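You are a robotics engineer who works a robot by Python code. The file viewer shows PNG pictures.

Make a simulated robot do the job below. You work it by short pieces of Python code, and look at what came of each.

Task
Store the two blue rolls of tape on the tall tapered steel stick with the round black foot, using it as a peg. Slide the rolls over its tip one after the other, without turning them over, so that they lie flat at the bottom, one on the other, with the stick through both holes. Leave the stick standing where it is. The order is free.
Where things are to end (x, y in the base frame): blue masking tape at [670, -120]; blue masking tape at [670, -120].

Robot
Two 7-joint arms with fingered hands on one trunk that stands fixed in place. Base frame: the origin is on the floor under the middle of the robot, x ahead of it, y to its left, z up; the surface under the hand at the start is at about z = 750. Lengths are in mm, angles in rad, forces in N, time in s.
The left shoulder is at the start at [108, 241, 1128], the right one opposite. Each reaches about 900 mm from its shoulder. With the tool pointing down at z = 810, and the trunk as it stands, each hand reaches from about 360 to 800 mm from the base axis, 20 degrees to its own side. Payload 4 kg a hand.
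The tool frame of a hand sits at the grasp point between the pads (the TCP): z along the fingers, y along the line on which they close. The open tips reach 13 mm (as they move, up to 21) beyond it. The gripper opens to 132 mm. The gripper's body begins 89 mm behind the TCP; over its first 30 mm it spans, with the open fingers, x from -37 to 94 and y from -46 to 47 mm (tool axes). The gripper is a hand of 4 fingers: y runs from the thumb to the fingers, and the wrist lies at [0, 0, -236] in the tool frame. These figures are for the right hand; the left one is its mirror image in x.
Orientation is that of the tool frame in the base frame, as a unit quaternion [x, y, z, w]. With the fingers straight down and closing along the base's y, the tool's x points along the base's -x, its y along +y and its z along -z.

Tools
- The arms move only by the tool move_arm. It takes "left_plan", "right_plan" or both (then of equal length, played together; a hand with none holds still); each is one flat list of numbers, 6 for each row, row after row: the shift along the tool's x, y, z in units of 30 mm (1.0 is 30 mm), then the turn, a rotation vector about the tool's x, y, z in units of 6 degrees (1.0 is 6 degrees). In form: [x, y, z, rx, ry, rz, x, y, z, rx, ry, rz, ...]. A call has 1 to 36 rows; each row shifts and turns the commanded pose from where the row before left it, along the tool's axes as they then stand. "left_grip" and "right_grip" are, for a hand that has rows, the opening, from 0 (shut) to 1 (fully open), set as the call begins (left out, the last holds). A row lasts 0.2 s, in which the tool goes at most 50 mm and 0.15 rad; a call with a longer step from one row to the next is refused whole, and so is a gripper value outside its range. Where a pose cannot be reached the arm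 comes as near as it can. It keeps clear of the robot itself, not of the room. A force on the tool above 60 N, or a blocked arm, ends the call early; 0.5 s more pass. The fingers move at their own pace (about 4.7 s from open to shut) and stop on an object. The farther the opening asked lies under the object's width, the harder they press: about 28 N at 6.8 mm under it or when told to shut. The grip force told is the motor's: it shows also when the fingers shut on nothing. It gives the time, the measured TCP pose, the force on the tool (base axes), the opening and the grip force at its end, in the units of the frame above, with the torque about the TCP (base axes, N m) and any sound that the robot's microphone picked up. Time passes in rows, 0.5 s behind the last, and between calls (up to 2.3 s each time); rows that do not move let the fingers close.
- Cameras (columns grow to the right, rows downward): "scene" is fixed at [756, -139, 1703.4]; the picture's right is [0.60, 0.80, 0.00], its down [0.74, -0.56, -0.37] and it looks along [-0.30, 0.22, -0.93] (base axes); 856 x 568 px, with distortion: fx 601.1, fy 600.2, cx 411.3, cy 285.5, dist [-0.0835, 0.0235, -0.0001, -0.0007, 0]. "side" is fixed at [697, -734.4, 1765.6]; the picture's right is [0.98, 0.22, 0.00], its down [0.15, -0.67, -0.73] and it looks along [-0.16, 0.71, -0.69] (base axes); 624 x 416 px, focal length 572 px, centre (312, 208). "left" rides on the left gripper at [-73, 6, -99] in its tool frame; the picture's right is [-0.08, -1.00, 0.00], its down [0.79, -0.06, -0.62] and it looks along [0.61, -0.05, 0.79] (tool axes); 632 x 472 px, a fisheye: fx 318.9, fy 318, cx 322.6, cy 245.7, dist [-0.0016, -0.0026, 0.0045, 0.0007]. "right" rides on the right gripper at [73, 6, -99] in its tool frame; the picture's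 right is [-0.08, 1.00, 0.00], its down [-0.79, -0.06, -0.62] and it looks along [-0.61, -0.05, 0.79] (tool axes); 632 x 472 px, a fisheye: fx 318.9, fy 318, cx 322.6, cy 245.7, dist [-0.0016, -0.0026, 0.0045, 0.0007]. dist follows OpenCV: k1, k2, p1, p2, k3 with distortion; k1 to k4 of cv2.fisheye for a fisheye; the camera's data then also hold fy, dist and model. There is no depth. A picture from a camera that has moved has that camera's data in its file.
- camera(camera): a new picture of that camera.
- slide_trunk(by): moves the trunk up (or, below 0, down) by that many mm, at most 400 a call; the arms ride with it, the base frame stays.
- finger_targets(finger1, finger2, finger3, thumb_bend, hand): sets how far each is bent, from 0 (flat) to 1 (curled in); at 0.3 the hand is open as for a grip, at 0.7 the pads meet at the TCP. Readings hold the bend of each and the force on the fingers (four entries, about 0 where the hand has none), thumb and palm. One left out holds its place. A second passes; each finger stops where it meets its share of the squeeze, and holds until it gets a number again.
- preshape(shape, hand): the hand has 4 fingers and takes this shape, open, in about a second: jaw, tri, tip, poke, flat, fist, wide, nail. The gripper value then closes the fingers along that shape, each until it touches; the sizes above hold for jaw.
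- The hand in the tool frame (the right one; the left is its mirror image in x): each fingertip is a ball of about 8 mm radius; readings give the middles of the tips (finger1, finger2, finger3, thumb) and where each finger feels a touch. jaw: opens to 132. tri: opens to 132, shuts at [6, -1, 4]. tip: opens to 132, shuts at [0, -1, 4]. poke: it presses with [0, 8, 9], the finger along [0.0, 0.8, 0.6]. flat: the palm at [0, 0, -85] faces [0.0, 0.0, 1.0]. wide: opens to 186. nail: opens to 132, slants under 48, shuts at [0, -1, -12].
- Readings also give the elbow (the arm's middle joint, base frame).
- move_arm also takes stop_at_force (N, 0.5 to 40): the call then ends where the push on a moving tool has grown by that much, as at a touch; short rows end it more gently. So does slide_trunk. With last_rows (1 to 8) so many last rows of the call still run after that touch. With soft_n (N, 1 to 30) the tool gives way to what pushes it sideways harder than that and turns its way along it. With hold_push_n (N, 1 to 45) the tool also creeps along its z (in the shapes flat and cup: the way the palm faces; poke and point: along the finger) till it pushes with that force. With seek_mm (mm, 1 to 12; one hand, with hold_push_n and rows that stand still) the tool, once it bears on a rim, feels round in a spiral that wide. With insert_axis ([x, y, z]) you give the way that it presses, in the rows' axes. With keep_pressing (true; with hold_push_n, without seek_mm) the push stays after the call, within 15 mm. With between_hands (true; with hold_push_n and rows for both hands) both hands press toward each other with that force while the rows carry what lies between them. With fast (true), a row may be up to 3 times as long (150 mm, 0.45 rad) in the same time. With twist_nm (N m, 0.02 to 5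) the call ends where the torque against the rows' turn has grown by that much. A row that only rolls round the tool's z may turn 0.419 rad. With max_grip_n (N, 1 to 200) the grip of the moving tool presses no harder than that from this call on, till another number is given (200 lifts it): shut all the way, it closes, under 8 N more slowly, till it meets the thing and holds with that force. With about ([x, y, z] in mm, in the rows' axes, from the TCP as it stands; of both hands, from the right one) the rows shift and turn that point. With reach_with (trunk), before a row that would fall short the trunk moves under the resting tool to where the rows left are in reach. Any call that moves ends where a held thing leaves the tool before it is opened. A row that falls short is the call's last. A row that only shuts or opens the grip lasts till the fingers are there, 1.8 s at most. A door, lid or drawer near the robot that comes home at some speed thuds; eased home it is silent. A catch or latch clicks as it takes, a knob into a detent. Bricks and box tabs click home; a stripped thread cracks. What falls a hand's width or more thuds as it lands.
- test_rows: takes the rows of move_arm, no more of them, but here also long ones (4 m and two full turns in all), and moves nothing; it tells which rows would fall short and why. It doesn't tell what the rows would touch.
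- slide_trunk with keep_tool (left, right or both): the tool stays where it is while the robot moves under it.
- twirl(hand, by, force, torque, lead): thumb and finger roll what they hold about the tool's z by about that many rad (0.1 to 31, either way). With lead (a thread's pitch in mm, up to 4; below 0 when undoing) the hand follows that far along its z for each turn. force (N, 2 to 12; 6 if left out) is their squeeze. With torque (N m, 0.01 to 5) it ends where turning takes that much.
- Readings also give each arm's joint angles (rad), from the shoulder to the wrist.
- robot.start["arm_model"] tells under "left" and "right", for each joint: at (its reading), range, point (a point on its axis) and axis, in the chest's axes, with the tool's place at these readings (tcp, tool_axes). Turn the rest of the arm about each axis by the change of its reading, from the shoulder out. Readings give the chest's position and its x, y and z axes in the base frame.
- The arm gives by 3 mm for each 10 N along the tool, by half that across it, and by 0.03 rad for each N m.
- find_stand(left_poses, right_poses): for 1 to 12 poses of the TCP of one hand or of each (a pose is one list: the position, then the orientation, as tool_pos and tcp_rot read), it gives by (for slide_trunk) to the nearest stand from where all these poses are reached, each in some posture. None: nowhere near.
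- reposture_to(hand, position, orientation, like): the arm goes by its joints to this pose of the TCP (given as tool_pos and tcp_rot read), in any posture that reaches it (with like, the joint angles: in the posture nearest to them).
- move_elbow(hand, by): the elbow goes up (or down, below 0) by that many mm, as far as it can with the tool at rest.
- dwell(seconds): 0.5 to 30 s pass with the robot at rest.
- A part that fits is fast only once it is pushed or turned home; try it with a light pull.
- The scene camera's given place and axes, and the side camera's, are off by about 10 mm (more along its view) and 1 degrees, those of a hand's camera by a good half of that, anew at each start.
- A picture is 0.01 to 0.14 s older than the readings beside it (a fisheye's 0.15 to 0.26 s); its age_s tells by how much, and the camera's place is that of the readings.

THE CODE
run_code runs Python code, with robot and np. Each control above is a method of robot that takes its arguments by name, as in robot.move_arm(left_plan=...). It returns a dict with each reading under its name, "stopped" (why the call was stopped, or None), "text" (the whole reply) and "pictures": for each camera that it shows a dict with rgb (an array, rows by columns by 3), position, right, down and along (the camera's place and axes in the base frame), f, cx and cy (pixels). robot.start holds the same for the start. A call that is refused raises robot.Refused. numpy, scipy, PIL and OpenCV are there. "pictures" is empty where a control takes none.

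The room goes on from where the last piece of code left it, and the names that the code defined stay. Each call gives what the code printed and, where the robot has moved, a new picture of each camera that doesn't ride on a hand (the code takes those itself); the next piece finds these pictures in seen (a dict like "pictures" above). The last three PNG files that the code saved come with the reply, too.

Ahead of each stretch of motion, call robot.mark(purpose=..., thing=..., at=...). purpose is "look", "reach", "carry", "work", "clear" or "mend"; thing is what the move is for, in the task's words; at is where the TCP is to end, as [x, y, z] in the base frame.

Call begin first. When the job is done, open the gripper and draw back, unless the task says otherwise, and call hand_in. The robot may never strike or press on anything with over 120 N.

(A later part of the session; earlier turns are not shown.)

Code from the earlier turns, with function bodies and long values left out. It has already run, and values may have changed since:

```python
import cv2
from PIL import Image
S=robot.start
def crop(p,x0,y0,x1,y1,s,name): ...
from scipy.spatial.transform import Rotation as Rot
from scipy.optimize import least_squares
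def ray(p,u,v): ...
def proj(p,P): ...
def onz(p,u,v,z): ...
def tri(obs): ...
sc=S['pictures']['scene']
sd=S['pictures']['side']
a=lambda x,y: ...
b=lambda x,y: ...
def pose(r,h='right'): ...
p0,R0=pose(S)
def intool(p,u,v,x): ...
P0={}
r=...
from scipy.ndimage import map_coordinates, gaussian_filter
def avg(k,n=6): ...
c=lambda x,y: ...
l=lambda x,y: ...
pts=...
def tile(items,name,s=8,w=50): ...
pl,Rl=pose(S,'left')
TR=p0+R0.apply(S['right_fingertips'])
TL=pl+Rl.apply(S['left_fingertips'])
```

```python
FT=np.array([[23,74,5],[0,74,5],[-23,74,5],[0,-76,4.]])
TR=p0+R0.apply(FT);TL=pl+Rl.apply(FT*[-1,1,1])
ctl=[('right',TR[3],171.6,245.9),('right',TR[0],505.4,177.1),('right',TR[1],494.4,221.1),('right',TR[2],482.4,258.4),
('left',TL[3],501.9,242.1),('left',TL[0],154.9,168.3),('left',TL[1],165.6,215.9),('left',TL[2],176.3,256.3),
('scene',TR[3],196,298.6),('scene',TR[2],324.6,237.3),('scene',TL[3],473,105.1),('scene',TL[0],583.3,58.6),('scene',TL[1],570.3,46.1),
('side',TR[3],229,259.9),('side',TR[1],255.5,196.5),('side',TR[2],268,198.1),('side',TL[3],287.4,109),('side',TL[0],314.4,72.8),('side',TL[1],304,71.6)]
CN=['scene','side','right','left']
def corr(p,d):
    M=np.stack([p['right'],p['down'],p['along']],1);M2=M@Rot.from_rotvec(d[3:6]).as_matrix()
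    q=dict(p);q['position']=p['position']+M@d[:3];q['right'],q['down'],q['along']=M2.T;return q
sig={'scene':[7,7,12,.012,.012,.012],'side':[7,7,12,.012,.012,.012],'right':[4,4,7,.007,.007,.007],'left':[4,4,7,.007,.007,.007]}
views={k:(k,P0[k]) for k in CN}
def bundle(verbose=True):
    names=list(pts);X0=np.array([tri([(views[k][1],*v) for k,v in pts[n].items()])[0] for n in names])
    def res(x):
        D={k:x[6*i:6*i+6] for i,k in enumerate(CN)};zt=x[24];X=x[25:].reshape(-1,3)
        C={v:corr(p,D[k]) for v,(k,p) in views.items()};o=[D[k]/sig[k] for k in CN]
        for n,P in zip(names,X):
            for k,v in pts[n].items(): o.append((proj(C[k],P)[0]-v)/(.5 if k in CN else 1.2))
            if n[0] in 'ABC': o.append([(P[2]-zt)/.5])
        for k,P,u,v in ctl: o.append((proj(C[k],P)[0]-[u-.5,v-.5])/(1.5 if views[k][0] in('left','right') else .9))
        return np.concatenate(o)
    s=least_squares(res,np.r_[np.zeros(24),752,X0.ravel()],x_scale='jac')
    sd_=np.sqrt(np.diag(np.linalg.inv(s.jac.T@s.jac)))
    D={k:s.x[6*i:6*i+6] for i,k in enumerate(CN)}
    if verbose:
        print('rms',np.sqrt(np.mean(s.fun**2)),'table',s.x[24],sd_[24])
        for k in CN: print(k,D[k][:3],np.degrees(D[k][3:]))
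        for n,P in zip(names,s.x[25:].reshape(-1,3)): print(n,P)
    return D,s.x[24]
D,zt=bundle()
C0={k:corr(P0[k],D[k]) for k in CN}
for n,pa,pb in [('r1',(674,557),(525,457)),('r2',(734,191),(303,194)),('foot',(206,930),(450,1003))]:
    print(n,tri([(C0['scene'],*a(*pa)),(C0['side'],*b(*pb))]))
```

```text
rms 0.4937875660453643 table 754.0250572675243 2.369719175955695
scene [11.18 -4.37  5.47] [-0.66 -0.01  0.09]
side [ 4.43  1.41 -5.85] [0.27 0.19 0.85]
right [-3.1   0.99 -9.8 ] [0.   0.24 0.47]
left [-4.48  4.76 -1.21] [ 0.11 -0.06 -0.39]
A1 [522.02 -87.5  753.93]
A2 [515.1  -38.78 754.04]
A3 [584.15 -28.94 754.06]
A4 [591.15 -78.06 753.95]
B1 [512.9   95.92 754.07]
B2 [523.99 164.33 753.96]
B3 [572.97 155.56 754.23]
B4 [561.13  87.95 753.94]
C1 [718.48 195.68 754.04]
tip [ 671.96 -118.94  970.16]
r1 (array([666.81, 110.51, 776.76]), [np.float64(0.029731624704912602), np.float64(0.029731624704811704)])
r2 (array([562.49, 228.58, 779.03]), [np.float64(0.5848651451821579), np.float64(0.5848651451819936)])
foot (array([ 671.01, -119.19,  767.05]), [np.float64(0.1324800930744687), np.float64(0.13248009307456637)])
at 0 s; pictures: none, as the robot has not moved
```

```python
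def circ(c_,r,n=72):
    t=np.linspace(0,2*np.pi,n,endpoint=False);return np.array(c_,float)+r*np.stack([np.cos(t),np.sin(t),0*t],1)
def ortho(p,cx,cy,z,half=80,s=4):
    g=(np.arange(2*half*s)+.5)/s-half
    X,Y=np.meshgrid(cx-g,cy-g,indexing='ij')   # up=+x, left=+y
    uv=proj(p,np.stack([X.ravel(),Y.ravel(),np.full(X.size,z)],1)).reshape(*X.shape,2).astype(np.float32)
    return cv2.remap(p['rgb'],uv[...,0],uv[...,1],cv2.INTER_CUBIC)
def edges(p,c_,r,w=5,n=72):
    t=np.linspace(0,2*np.pi,n,endpoint=False);rr=np.arange(r-w,r+w,.1);out=[]
    im=p['rgb'].astype(np.float32)
    for a_ in t:
        P=np.array(c_,float)+rr[:,None]*[np.cos(a_),np.sin(a_),0];uv=proj(p,P).astype(np.float32)
        v=cv2.remap(im,uv[None,:,0],uv[None,:,1],cv2.INTER_CUBIC)[0]
        g=np.linalg.norm(gaussian_filter(v,(7,0),order=(1,0),mode='nearest'),axis=1);out.append(P[g.argmax()])
    return np.array(out)
def fitc(E,c_,r):
    s=least_squares(lambda x:np.hypot(E[:,0]-x[0],E[:,1]-x[1])-x[2],[c_[0],c_[1],r],loss='cauchy',f_scale=.3);return s.x,np.median(abs(s.fun))
ims=[]
for n,c_,rs in [('r1',(667,110.5,777.5),(56.5,38)),('r2',(562.5,228.6,777.5),(56.5,38)),('foot',(671,-119,766),(40,))]:
    for r in rs:
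        for k in ['scene','side','right']: print(n,k,fitc(edges(C0[k],c_,r,3 if r>39 else 2),c_,r))
    row=[]
    for k in ['scene','side','right']:
        im=ortho(C0[k],*c_,half=70,s=3)
        for r in rs: cv2.circle(im,(210,210),int(r*3),(255,0,0),1)
        row.append(im)
    ims.append(np.hstack(row))
Image.fromarray(np.vstack(ims)).save('a.png')
Rd=Rot.from_quat([0,1,0,0])
def ori(az,th): return Rot.from_euler('z',az,degrees=True)*Rot.from_euler('y',-th,degrees=True)*Rd
print(ori(30,42).as_matrix())
for az in [0,20,35,50,65]:
    q=list(ori(az,42).as_quat())
    print(az,[robot.find_stand(right_poses=[list(P)+q])['text'] for P in [(664,108,772),(559,226,772),(667,-121,1015),(667,-121,784)]])
```

```text
r1 scene (array([667.07, 110.45,  55.81]), np.float64(0.14662374142193357))
r1 side (array([666.65, 110.99,  55.89]), np.float64(0.18564970484287002))
r1 right (array([667.86, 111.17,  55.91]), np.float64(0.29961156142167766))
r1 scene (array([667.04, 110.48,  37.63]), np.float64(0.09673262348821154))
r1 side (array([666.81, 110.83,  37.33]), np.float64(0.10084841255947552))
r1 right (array([667.65, 111.03,  37.68]), np.float64(0.19260197757663278))
r2 scene (array([562.33, 229.94,  55.99]), np.float64(0.15599788250861835))
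r2 side (array([562.32, 230.25,  56.14]), np.float64(0.30147745655614955))
r2 right (array([563.43, 230.46,  56.33]), np.float64(0.32682969984774957))
r2 scene (array([562.25, 229.74,  37.71]), np.float64(0.07609321030800587))
r2 side (array([562.19, 229.77,  37.45]), np.float64(0.18036948440724032))
r2 right (array([562.32, 229.13,  38.71]), np.float64(0.39273538118769125))
foot scene (array([ 671.46, -119.41,   40.03]), np.float64(0.14401141379621052))
foot side (array([ 670.85, -117.58,   39.3 ]), np.float64(0.18393186619618618))
foot right (array([ 672.6 , -118.83,   39.54]), np.float64(0.3404969356074332))
[[-0.64 -0.5   0.58]
 [-0.37  0.87  0.33]
 [-0.67 -0.   -0.74]]
0 ['by: 0.0', 'by: None', 'by: -100.0', 'by: 0.0']
20 ['by: 0.0', 'by: 0.0', 'by: 0.0', 'by: 0.0']
35 ['by: 0.0', 'by: 0.0', 'by: 0.0', 'by: 0.0']
50 ['by: -100.0', 'by: 0.0', 'by: 0.0', 'by: 0.0']
65 ['by: -100.0', 'by: 0.0', 'by: 0.0', 'by: 0.0']
at 0 s; pictures: scene, side, a.png
```

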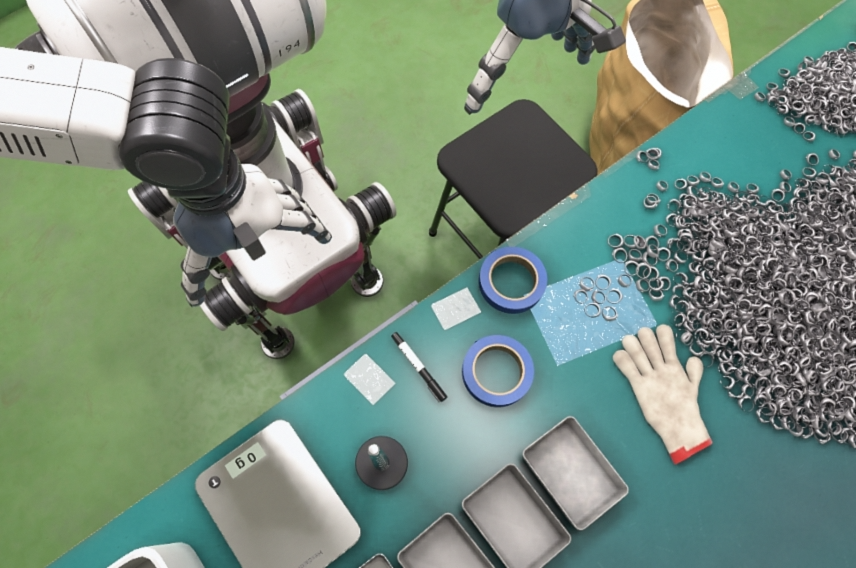

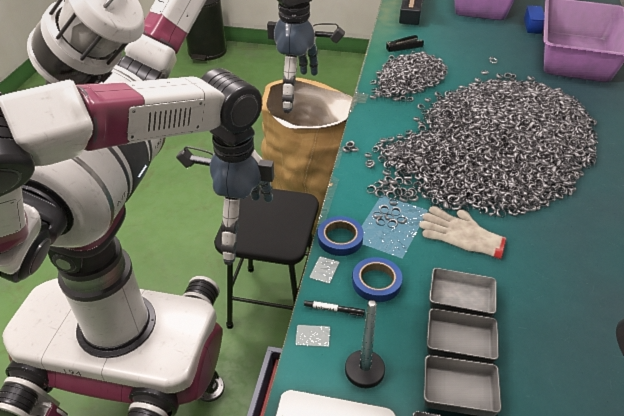

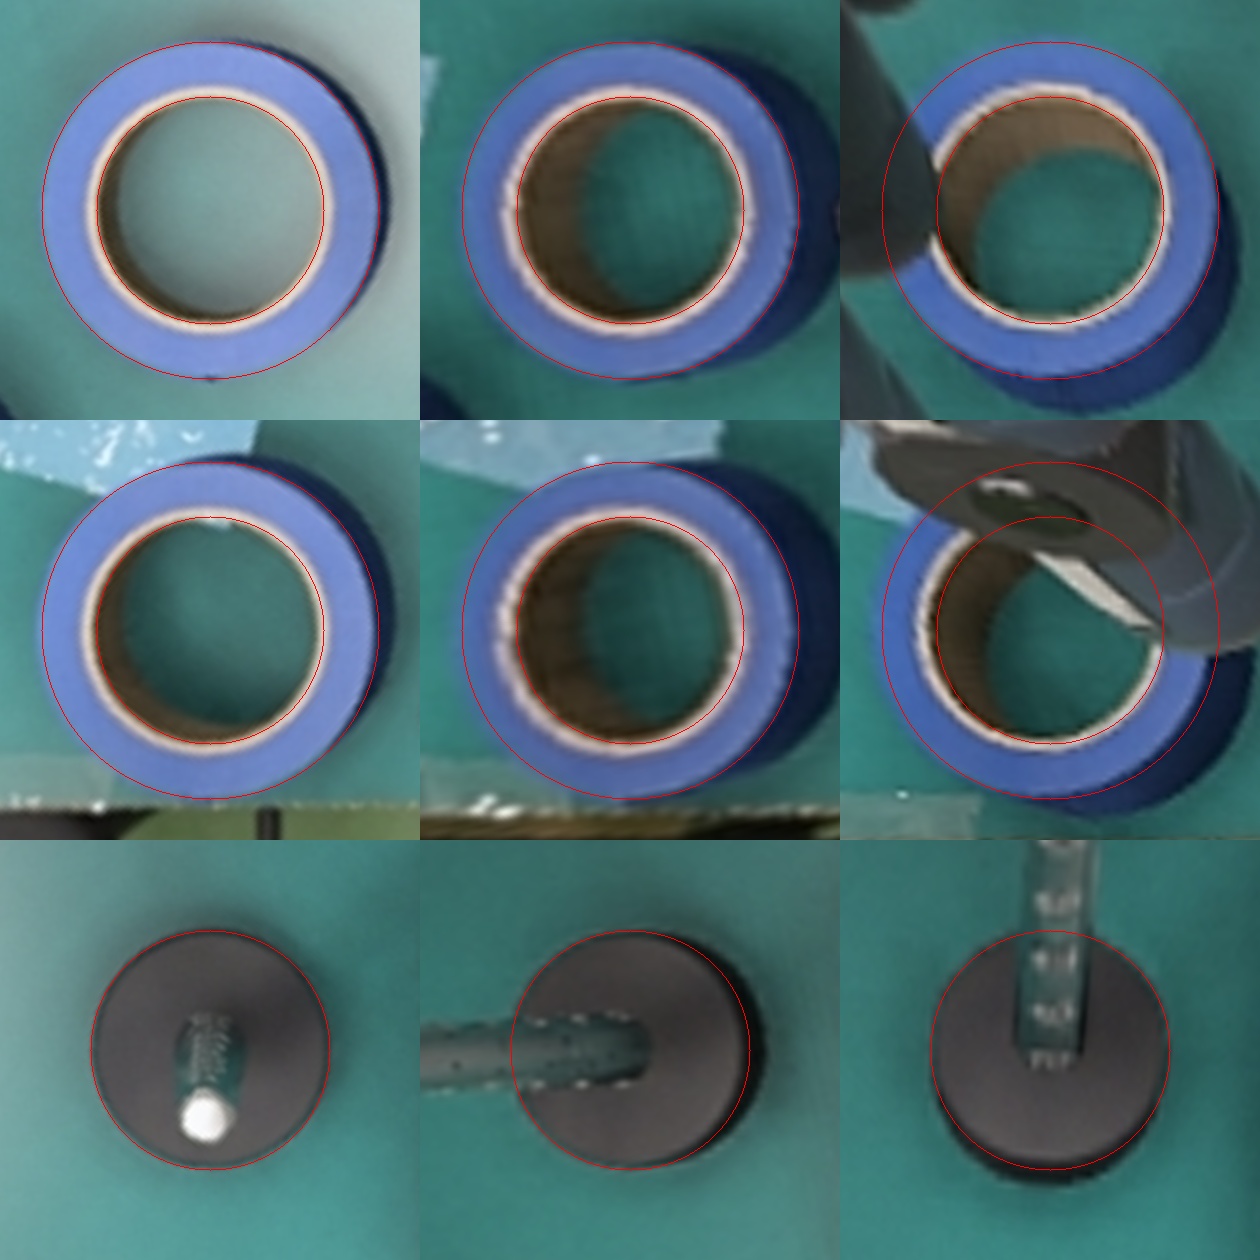

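```python
from scipy.interpolate import BSpline
from scipy.spatial.transform import Slerp
def path(ctrl,Ra,Rb,n,rot_end=1.0):
    ctrl=np.array(ctrl,float);k=min(3,len(ctrl)-1)
    kn=np.r_[[0]*k,np.linspace(0,1,len(ctrl)-k+1),[1]*k];B=BSpline(kn,ctrl,k)(np.linspace(0,1,400))
    L=np.r_[0,np.cumsum(np.linalg.norm(np.diff(B,axis=0),axis=1))]+np.arange(400)*1e-9
    t=np.arange(1,n+1)/n;s=.25*t+.75*(1-np.cos(np.pi*t))/2
    P=np.stack([np.interp(s*L[-1],L,B[:,i]) for i in range(3)],1)
    Rs=Slerp([0,1],Rot.concatenate([Ra,Rb]))(np.clip(s/rot_end,0,1))
    return [(P[i],Rs[i]) for i in range(n)]
def rows(p,R,poses):
    o=[]
    for P,Q in poses:
        o+=list(R.inv().apply(P-p)/30)+list(np.degrees((R.inv()*Q).as_rotvec())/6);p,R=P,Q
    return [float(x) for x in o]
def show(r):
    print('stopped',r['stopped'])
    print('\n'.join(x for x in r['text'].split('\n') if not x.startswith('left_')))
AZ,TH=30,42
RG=ori(AZ,TH);fw=np.array([np.cos(np.radians(AZ)),np.sin(np.radians(AZ)),0]);up=np.array([0,0,1.])
G2=np.array([562.3,229.9,774]);pre=G2-25*fw+55*up
robot.mark(purpose='reach',thing='blue masking tape (left roll)',at=list(G2))
r=robot.preshape(shape='tip',hand='right');show(r)
p,R=pose(r)
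pl1=rows(p,R,path([p,[470,40,960],pre-20*fw+45*up,pre],R,RG,16,.9))
print(robot.test_rows(right_plan=pl1)['text'])
crop(robot.camera(camera='right')['pictures']['right'],0,0,632,472,2,'a.png')
```

```text
stopped None
clock: 0.9
right_tool_pos: [448.2, -106.0, 1109.3]
right_tcp_rot: [0.0, 1.0, 0.0, 0.0]
right_contact_force: [-0.4, -0.2, -0.5]
right_ft_torque: [-0.03, 0.02, 0.0]
right_gripper_width: 131.8
right_finger_force: 0.0
right_shape: tip
right_bend: [0.02, 0.3, 0.02, 0.25]
right_finger forces: [0.0, 0.0, 0.0, 0.1, 0.0, 0.0]
right_fingertips: [[22.7, 100.3, -10.4], [-0.7, 74.2, 4.7], [-22.6, 100.6, -10.6], [-0.3, -76.3, 4.4]]
right_joint angles: [2.955, 0.391, 0.843, 1.936, 2.548, 1.258, 2.532]
right_elbow: [258.1, -351.9, 1418.3]
trunk travel left (down, up): [-143.0, 208.0]
chest position: [88.0, -0.2, 1133.3]
chest axes: [[0.9747, 0.0, -0.2237], [0.0, 1.0, 0.0], [0.2237, 0.0, 0.9747]]
right hand would fall short: row 9, 10, 11, 12, 13, 14, 15, 16 (row 9: the arm would meet the robot's body; short by 18.0 mm and 0.035 rad; another posture of the arm reaches the last pose; with reach_with the robot looks for a place from which the rows are in reach)
right fingertips at the last pose, as now bent (base frame): [[468.0, 292.0, 821.0], [506.0, 282.0, 825.0], [498.0, 309.0, 852.0], [580.0, 152.0, 826.0]]
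at 1 s; pictures: scene, side, a.png
```

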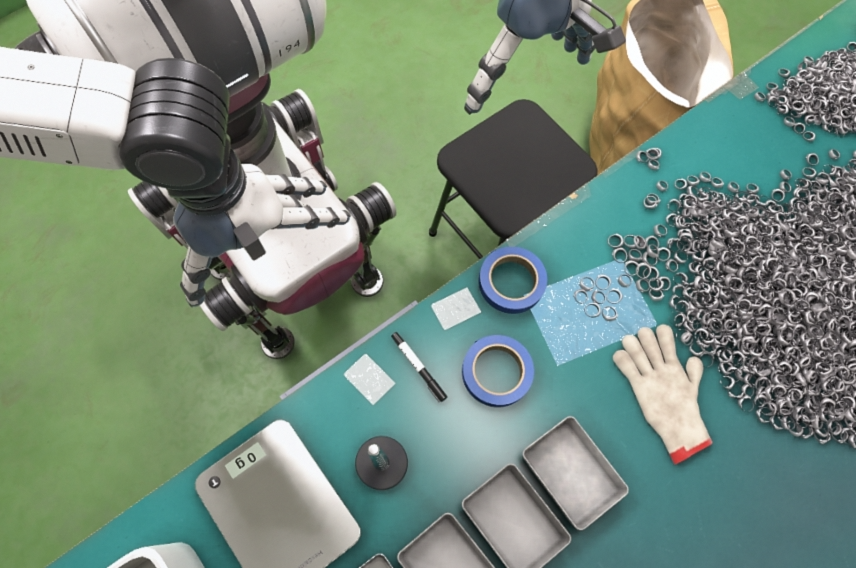

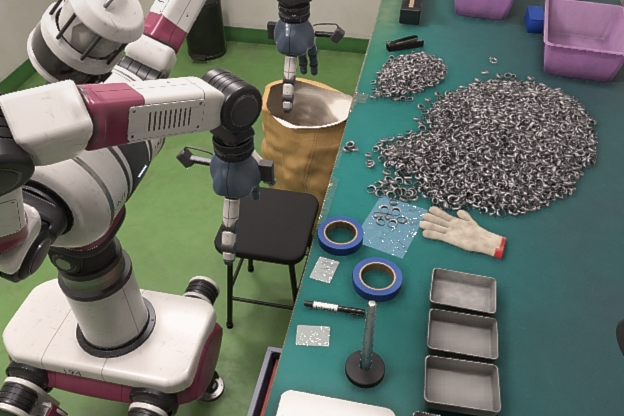

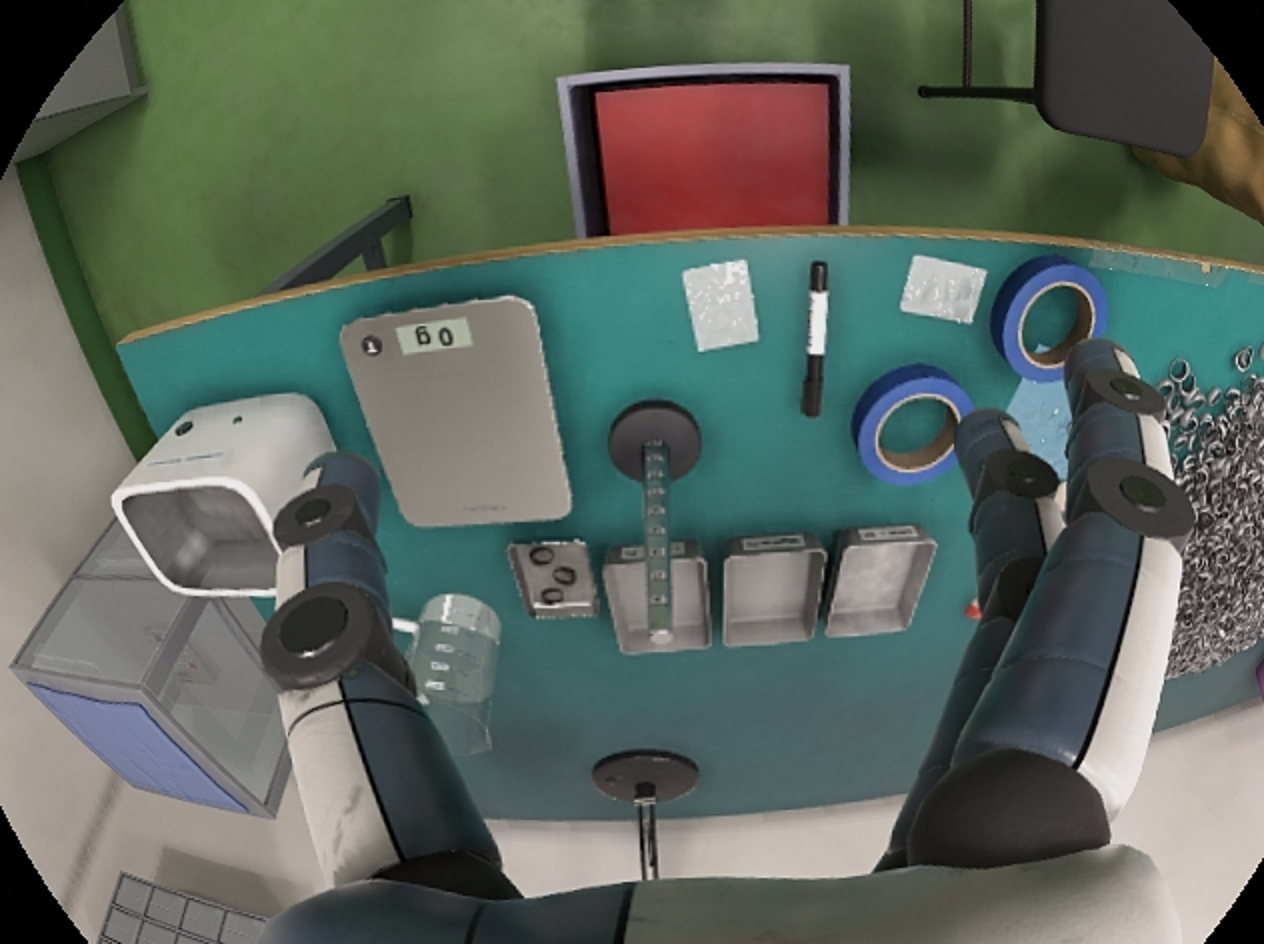

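```python
def fwv(az): return np.array([np.cos(np.radians(az)),np.sin(np.radians(az)),0])
for az in [30,40,50,60]:
    f_=fwv(az);pre=G2-25*f_+55*up
    for mid in [[470,40,960],[500,-90,930],[520,0,980]]:
        ps=path([p,mid,pre-20*f_+45*up,pre],R,ori(az,TH),18,.9)+path([pre,G2],ori(az,TH),ori(az,TH),3)
        print(az,mid,robot.test_rows(right_plan=rows(p,R,ps))['text'].split('\n')[0])
```

```text
30 [470, 40, 960] right hand would fall short: row 10, 11, 12, 13, 14, 15, 16, 17, 18, 19, 20, 21 (row 10: the arm would meet the robot's body; short by 15.0 mm and 0.035 rad; another posture of the arm reaches the last pose; with reach_with the robot looks for a place from which the rows are in reach)
30 [500, -90, 930] right hand would fall short: row 10, 11, 12, 13, 14, 15, 16, 17, 18, 19, 20, 21 (row 10: the arm would meet the robot's body; short by 23.0 mm and 0.052 rad; another posture of the arm reaches the last pose; with reach_with the robot looks for a place from which the rows are in reach)
30 [520, 0, 980] right hand would fall short: row 11, 12, 13, 14, 15, 16, 17, 18, 19, 20, 21 (row 11: the arm would meet the robot's body; short by 35.0 mm and 0.07 rad; another posture of the arm reaches the last pose; with reach_with the robot looks for a place from which the rows are in reach)
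40 [470, 40, 960] right hand would fall short: row 11, 12, 13, 14, 15, 16, 17, 18, 19, 20, 21 (row 11: the arm would meet the robot's body; short by 34.0 mm and 0.087 rad; another posture of the arm reaches the last pose; with reach_with the robot looks for a place from which the rows are in reach)
40 [500, -90, 930] every row is in reach
40 [520, 0, 980] every row is in reach
50 [470, 40, 960] every row is in reach
50 [500, -90, 930] every row is in reach
50 [520, 0, 980] every row is in reach
60 [470, 40, 960] every row is in reach
60 [500, -90, 930] every row is in reach
60 [520, 0, 980] every row is in reach
at 1 s; pictures: scene, side
```

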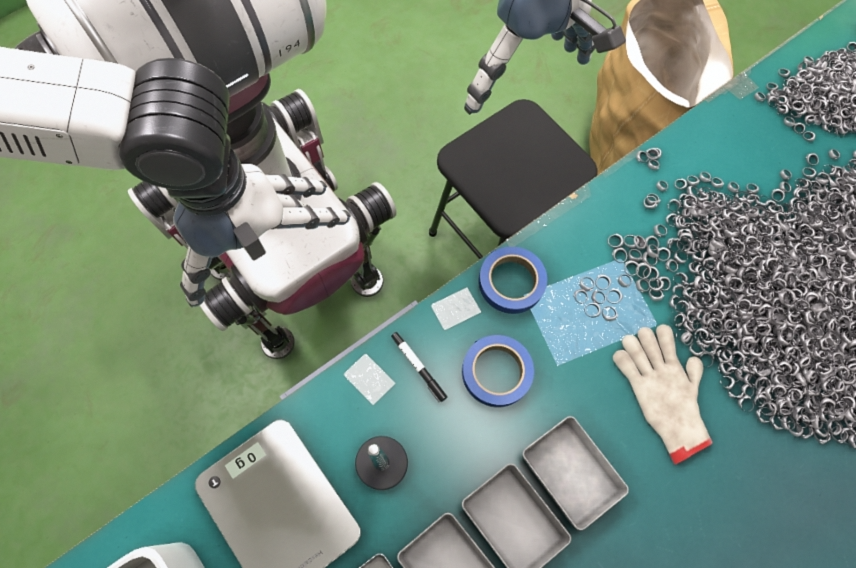

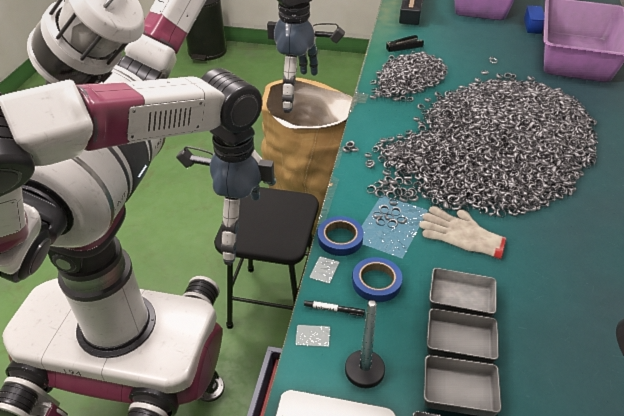

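```python
print([onz(C0['scene'],u,v,775) for u,v in [(288,423),(359,528),(524,452),(462,503),(399,555)]])
print(tri([(C0['scene'],283,419),(C0['right'],527/2,298/2)]))
G1=np.array([667,110.6,774]);ST=np.array([671.3,-119.2,0])
for az2,azs,az1 in [(55,20,30),(55,25,35),(55,30,30),(55,35,40)]:
    o2,os_,o1=ori(az2,TH),ori(azs,TH),ori(az1,TH)
    ps=path([p,[500,-30,950],G2-40*fwv(az2)+100*up,G2-25*fwv(az2)+55*up],R,o2,6,.9)+[(G2,o2)]
    ps+=path([G2,G2+150*up,[620,80,1040],ST+1025*up],o2,os_,6)+[(ST+900*up,os_),(ST+784*up,os_),(ST+850*up-80*fwv(azs),os_),(G1+70*up-50*fwv(az1),o1),(G1,o1)]
    ps+=path([G1,G1+150*up,[667,60,1040],ST+1025*up],o1,os_,6)+[(ST+808*up,os_),(ST+900*up-130*fwv(azs),os_)]
    print(az2,azs,az1,robot.test_rows(right_plan=rows(p,R,ps))['text'].split('\n')[0])
```

```text
[array([ 540.42, -199.46,  775.  ]), array([ 728.57, -199.5 ,  775.  ]), array([789.21,  60.84, 775.  ]), array([790.41, -58.92, 775.  ]), array([ 792.57, -174.91,  775.  ])]
(array([ 528.72, -203.11,  766.85]), [np.float64(0.09532788834026831), np.float64(0.09532788834027675)])
55 20 30 every row is in reach
55 25 35 every row is in reach
55 30 30 every row is in reach
55 35 40 every row is in reach
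at 1 s; pictures: scene, side
```

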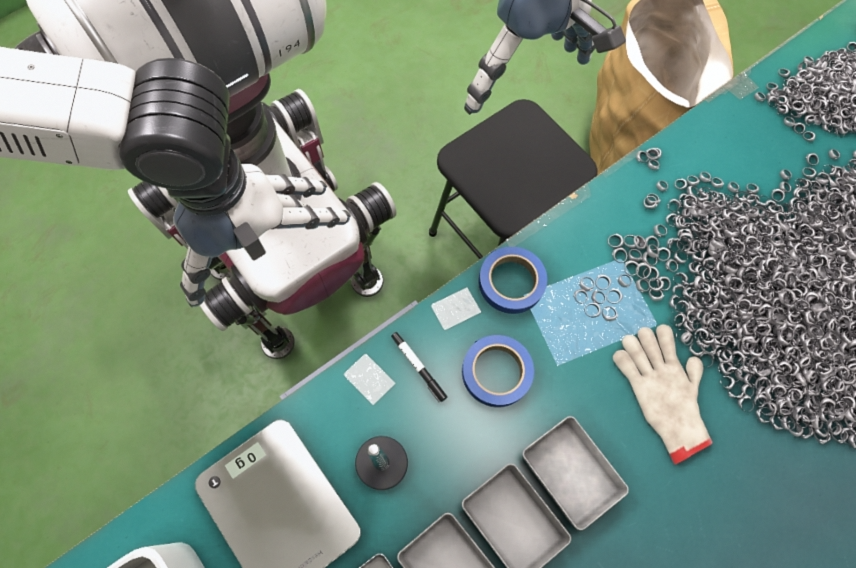

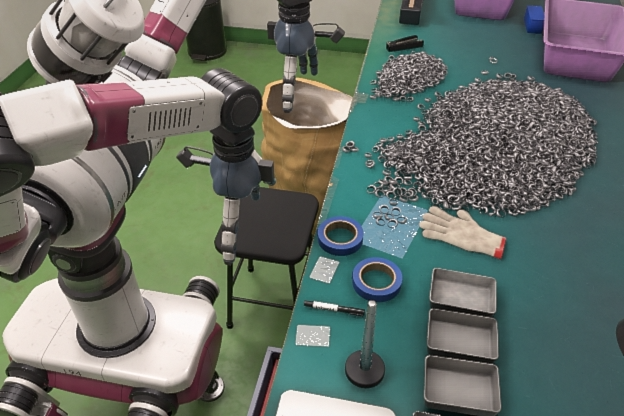

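```python
O2,OS,O1=ori(55,TH),ori(20,TH),ori(28,TH)
f_=fwv(55);pre=G2-25*f_+55*up
ps=path([p,[490,-10,950],pre-20*f_+45*up,pre],R,O2,17,.9);pl1=rows(p,R,ps)
t=robot.test_rows(right_plan=pl1)['text'];print(t)
assert 'every row is in reach' in t
r=robot.move_arm(right_plan=pl1,right_grip=1.0);show(r);r1=r
P1={k:robot.camera(camera=k)['pictures'][k] for k in CN}
crop(P1['right'],0,0,632,472,2,'a.png');crop(P1['left'],280,0,530,150,5,'b.png')
```

```text
every row is in reach
right fingertips at the last pose, as now bent (base frame): [[450.0, 246.0, 821.0], [488.0, 254.0, 825.0], [470.0, 274.0, 852.0], [611.0, 167.0, 825.0]]
stopped None
clock: 4.8
right_tool_pos: [547.4, 209.8, 829.5]
right_tcp_rot: [-0.43, 0.829, 0.167, 0.317]
right_contact_force: [0.0, 0.0, -0.4]
right_ft_torque: [0.0, 0.02, -0.01]
right_gripper_width: 131.7
right_finger_force: 0.1
right_shape: tip
right_bend: [0.0, 0.3, 0.0, 0.3]
right_finger forces: [0.0, 0.0, 0.0, 0.0, 0.0, 0.0]
right_fingertips: [[23.0, 103.4, -12.4], [-0.7, 74.2, 4.7], [-23.4, 102.8, -12.2], [-0.3, -76.3, 4.4]]
right_joint angles: [1.833, 0.002, 1.171, 1.663, 0.846, 0.7, 2.724]
right_elbow: [450.6, -213.8, 1129.6]
right joints allow a turn about the tool's z of: [1.396, -1.571]
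trunk travel left (down, up): [-143.0, 208.0]
chest position: [88.3, -0.3, 1133.2]
chest axes: [[0.9746, 0.0, -0.224], [0.0, 1.0, 0.0001], [0.224, -0.0001, 0.9746]]
at 5 s; pictures: scene, side, a.png, b.png
```

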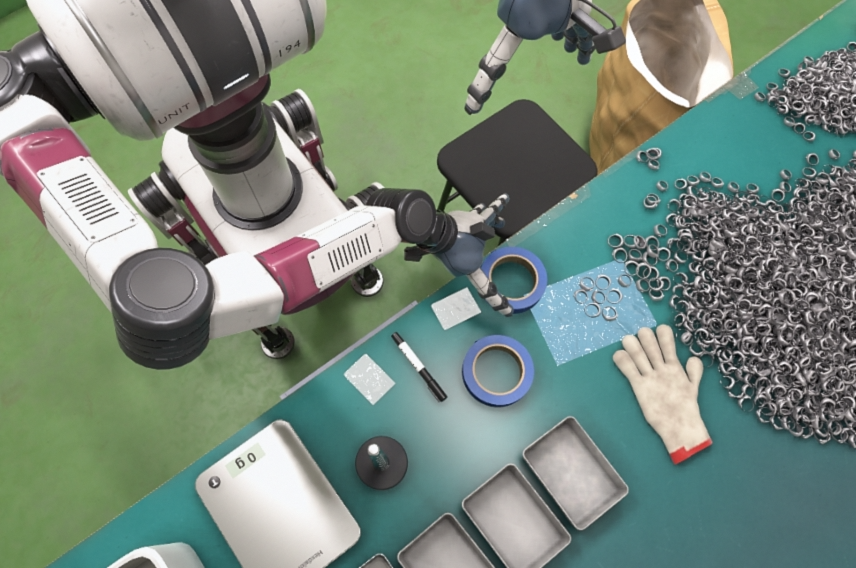

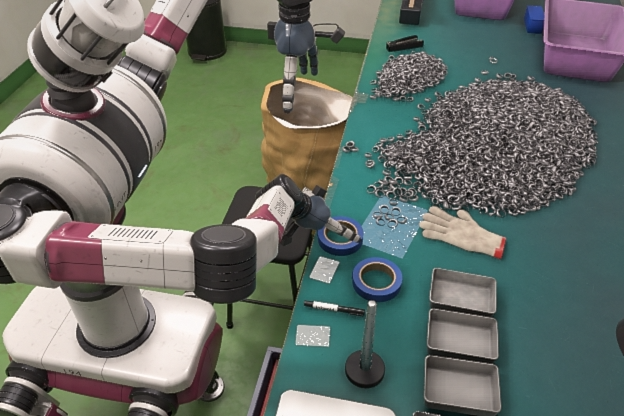

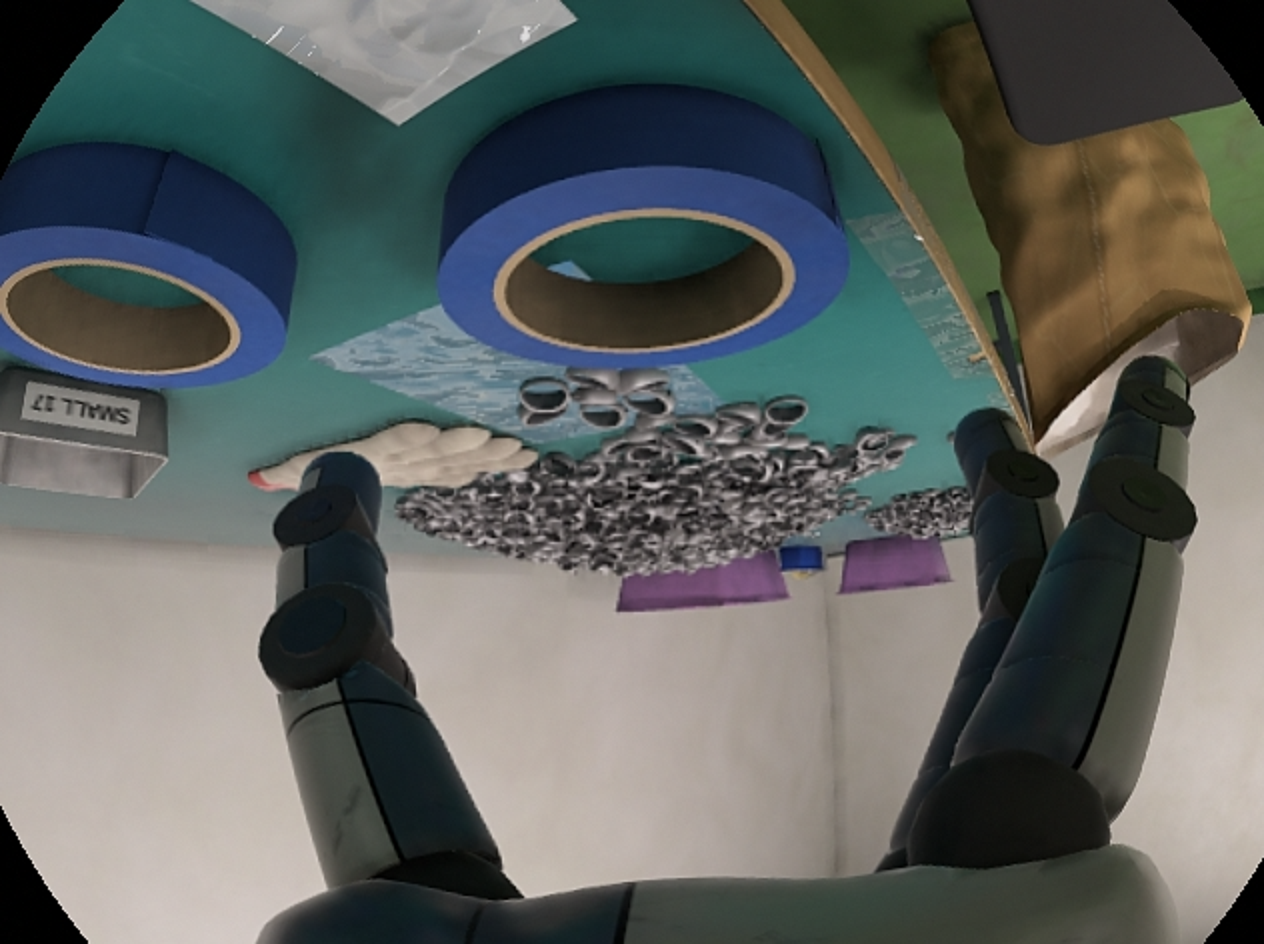

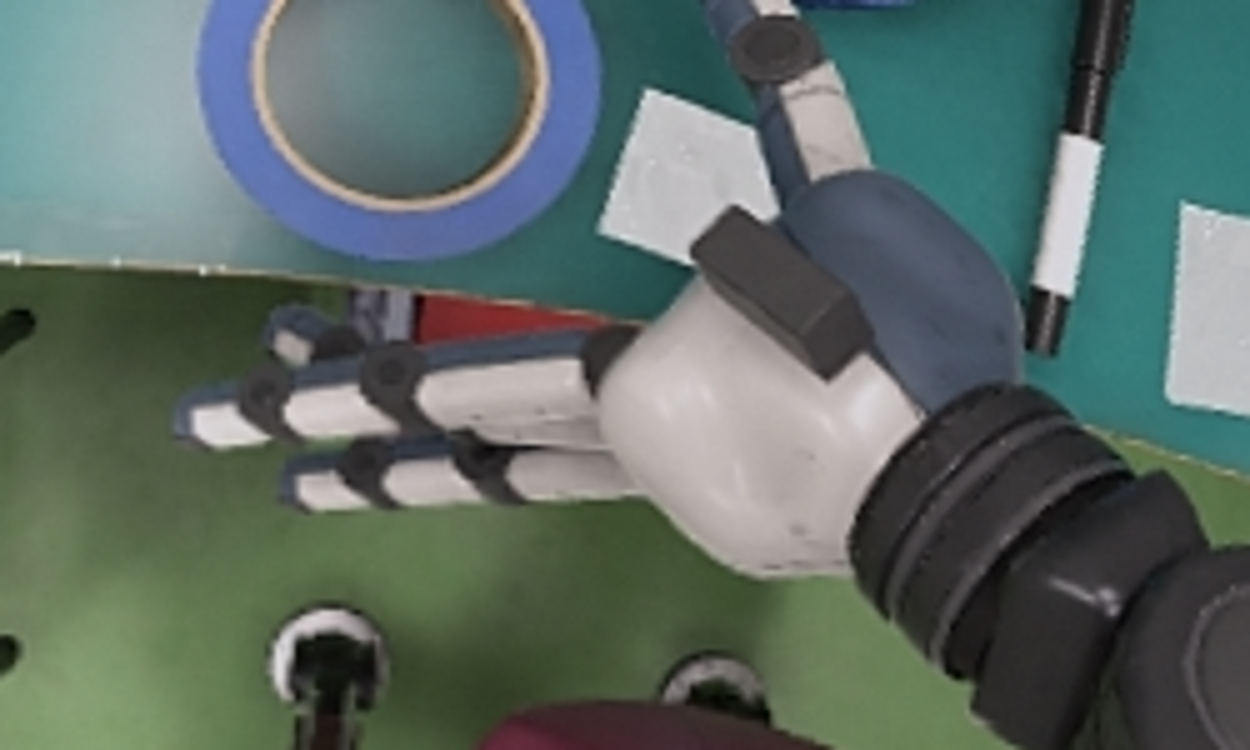

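```python
views['r1']=('right',P1['right'])
h=lambda x,y:(x/2-.5,y/2-.5)
pts['B3']['r1']=h(398,126);pts['B2']['r1']=h(578,20);pts['C1']['r1']=h(309,357)
p1,R1=pose(r1)
for T,u,v in [([-23,103,-12.3],203,415),([23,103,-12.3],303,481),([0,74,5],296,332)]:
    print(proj(C0['left'],p1+R1.apply(T)),280+u/5-.5,v/5-.5)
    ctl.append(('left',p1+R1.apply(T),280+u/5,v/5))
D,zt=bundle()
C0={k:corr(P0[k],D[k]) for k in CN};C1={k:corr(P1[k],D[k]) for k in CN}
def edgepix(p,P,w=5):
    uv=proj(p,P);tg=np.roll(uv,-1,0)-np.roll(uv,1,0);nn=np.stack([tg[:,1],-tg[:,0]],1);nn/=np.linalg.norm(nn,axis=1)[:,None]
    ss=np.arange(-w,w+.01,.1);im=p['rgb'].astype(np.float32);out=[];gs=[]
    for u,n_ in zip(uv,nn):
        q=(u+ss[:,None]*n_).astype(np.float32);v=cv2.remap(im,q[None,:,0],q[None,:,1],cv2.INTER_CUBIC)[0]
        g=np.linalg.norm(gaussian_filter(v,(6,0),order=(1,0),mode='nearest'),axis=1);out.append(q[g.argmax()]);gs.append(g.max())
    return np.array(out),nn,np.array(gs)
def fitring(cams,x0,ws=(5,3,2)):
    x=np.array(x0,float)
    for w in ws:
        E=[edgepix(p,circ(x[:3],x[3]),w if p.get('model')=='fisheye' else 1.5) for p in cams]
        s=least_squares(lambda x:np.concatenate([((proj(p,circ(x[:3],x[3]))-e)*n_).sum(1)*(g>.5) for p,(e,n_,g) in zip(cams,E)]),x,loss='cauchy',f_scale=.4);x=s.x
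    return x,np.median(abs(s.fun))
def overlay(p,curves,name,s=2,box=None):
    im=cv2.resize(p['rgb'],None,fx=s,fy=s,interpolation=cv2.INTER_CUBIC)
    for P in curves:
        for u,v in proj(p,P): cv2.circle(im,(int(round((u+.5)*s-.5)),int(round((v+.5)*s-.5))),1,(255,0,0),-1)
    if box: im=im[box[1]*s:box[3]*s,box[0]*s:box[2]*s]
    Image.fromarray(im).save(name)
T_={}
for n,pa,pb in [('r1',(674,557),(525,457)),('r2',(734,191),(303,194)),('foot',(206,930),(450,1003))]:
    T_[n]=tri([(C0['scene'],*a(*pa)),(C0['side'],*b(*pb))])[0];print(n,T_[n])
x2,e=fitring([C1['right'],C0['scene'],C0['side']],[*T_['r2'][:2],zt+24,56]);print(x2,e)
x1,e=fitring([C1['right'],C0['scene'],C0['side']],[*T_['r1'][:2],zt+24,56]);print(x1,e)
overlay(C1['right'],[circ(x2[:3],x2[3]),circ([*x2[:2],zt],x2[3]),circ(x2[:3],38),circ(x1[:3],x1[3]),circ([*x1[:2],zt],x1[3])],'a.png',3,(0,0,450,250))
```

```text
[[319.47  80.98]] 320.1 82.5
[[339.89  93.82]] 340.1 95.7
[[337.68  64.29]] 338.7 65.9
rms 0.5379183554341821 table 748.9578773194526 1.0633604380241706
scene [11.97 -9.14  3.1 ] [-1.09 -0.03 -0.02]
side [  4.48  -4.69 -14.09] [-0.1   0.22  0.73]
right [-2.    1.21 -9.53] [ 0.03 -0.05  0.31]
left [-3.98  5.11 -1.18] [ 0.33 -0.22 -0.51]
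A1 [523.5  -88.92 748.89]
A2 [516.5  -39.84 749.  ]
A3 [586.1  -29.9  749.07]
A4 [593.19 -79.38 748.97]
B1 [514.22  95.75 749.02]
B2 [525.47 164.41 748.87]
B3 [574.72 155.73 749.14]
B4 [562.83  87.75 748.91]
C1 [720.96 197.28 748.74]
tip [ 673.69 -119.5   968.66]
r1 [669.18 110.91 772.19]
r2 [563.9  229.4  774.06]
foot [ 673.76 -120.55  762.93]
[563.85 230.53 773.66  56.11] 0.103450377925396
[669.41 110.6  773.8   56.09] 0.1010706439304083
at 5 s; pictures: a.png
```

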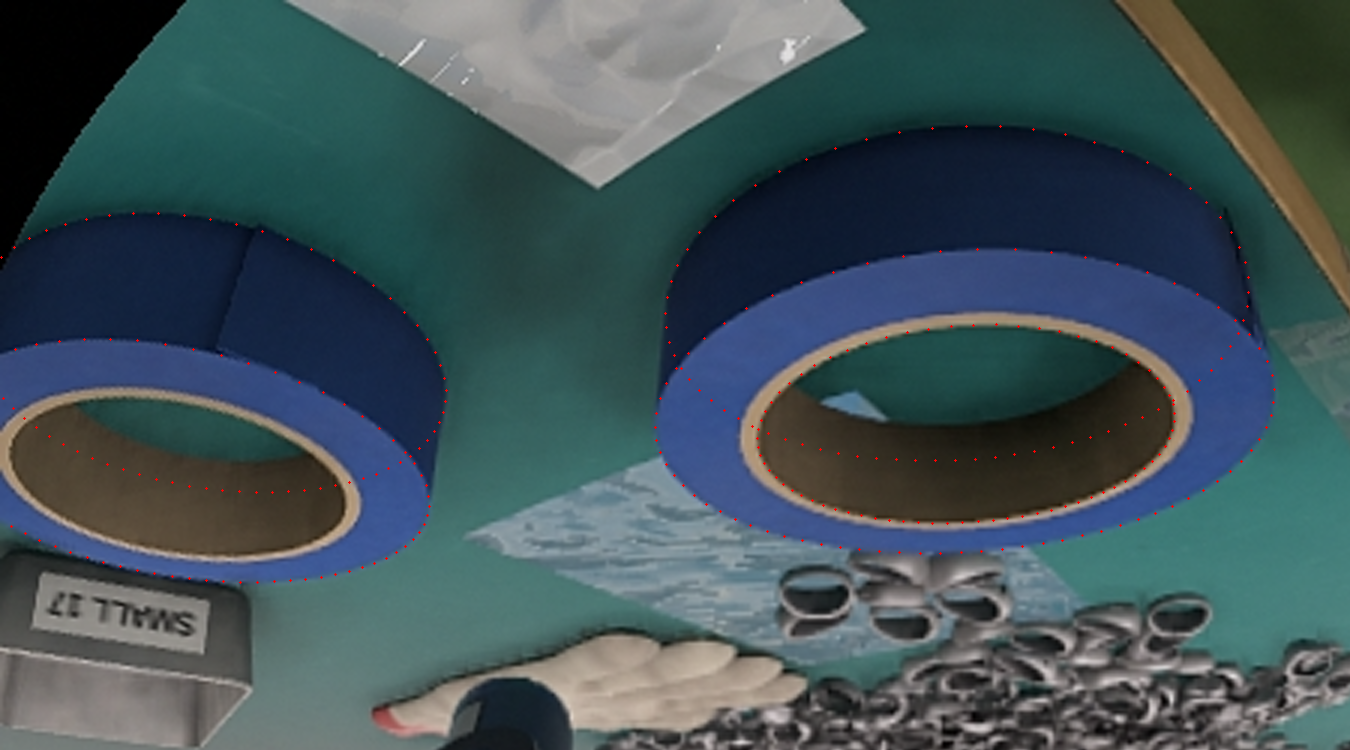

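```python
def grasp_pt(x,az): 
    return np.array([x[0],x[1],770.])+3.5*fwv(az)+1.0*fwv(az+90)
G2=grasp_pt(x2,55)
robot.mark(purpose='reach',thing='blue masking tape (left roll)',at=list(G2))
pc,Rc=ps[-1]
r=robot.move_arm(right_plan=rows(pc,Rc,path([pc,G2+25*up-4*f_,G2],Rc,O2,6)));print(r['stopped'],r['right_tool_pos'],G2,r['right_contact_force'],r['right_finger forces'])
assert r['stopped'] is None and np.linalg.norm(r['right_contact_force'])<3
Pa=robot.camera(camera='right')['pictures']['right']
r=robot.move_arm(right_plan=[0]*6,right_grip=0.0,max_grip_n=22);show(r);r2=r
P2={k:robot.camera(camera=k)['pictures'][k] for k in CN}
crop(P2['right'],0,0,632,472,2,'a.png');crop(P2['left'],280,0,530,150,5,'b.png')
```

```text
None [564.8, 232.0, 769.6] [565.04 233.97 770.  ] [-0.4, -0.2, 0.3] [0.0, 0.0, 0.0, 0.0, 0.1, 0.1]
stopped None
clock: 8.6
right_tool_pos: [564.6, 232.0, 769.6]
right_tcp_rot: [-0.43, 0.828, 0.164, 0.319]
right_contact_force: [1.0, -0.6, -0.1]
right_mean force: [0.11, -0.05, -0.04]
right_ft_torque: [0.02, -0.02, 0.04]
right_gripper_width: 101.9
right_finger_force: 22.3
right_shape: tip
right_bend: [0.14, 0.41, 0.13, 0.38]
right_finger forces: [0.1, 21.6, 0.1, 0.0, 22.0, 0.0]
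right_fingertips: [[23.5, 89.8, -2.3], [-0.6, 55.8, 5.5], [-22.7, 91.2, -3.1], [0.2, -64.5, 3.8]]
right_touch: [-, [0.6, 51.5, 5.5], -, [0.7, -58.1, 1.8]]
right_joint angles: [1.7, -0.094, 1.126, 1.447, 0.798, 0.625, 2.679]
right_elbow: [442.1, -182.1, 1084.6]
right joints allow a turn about the tool's z of: [1.396, -0.873]
trunk travel left (down, up): [-143.0, 208.0]
chest position: [88.0, -0.2, 1133.2]
chest axes: [[0.9746, 0.0, -0.2237], [0.0, 1.0, 0.0], [0.2237, 0.0, 0.9746]]
at 9 s; pictures: scene, side, a.png, b.png
```

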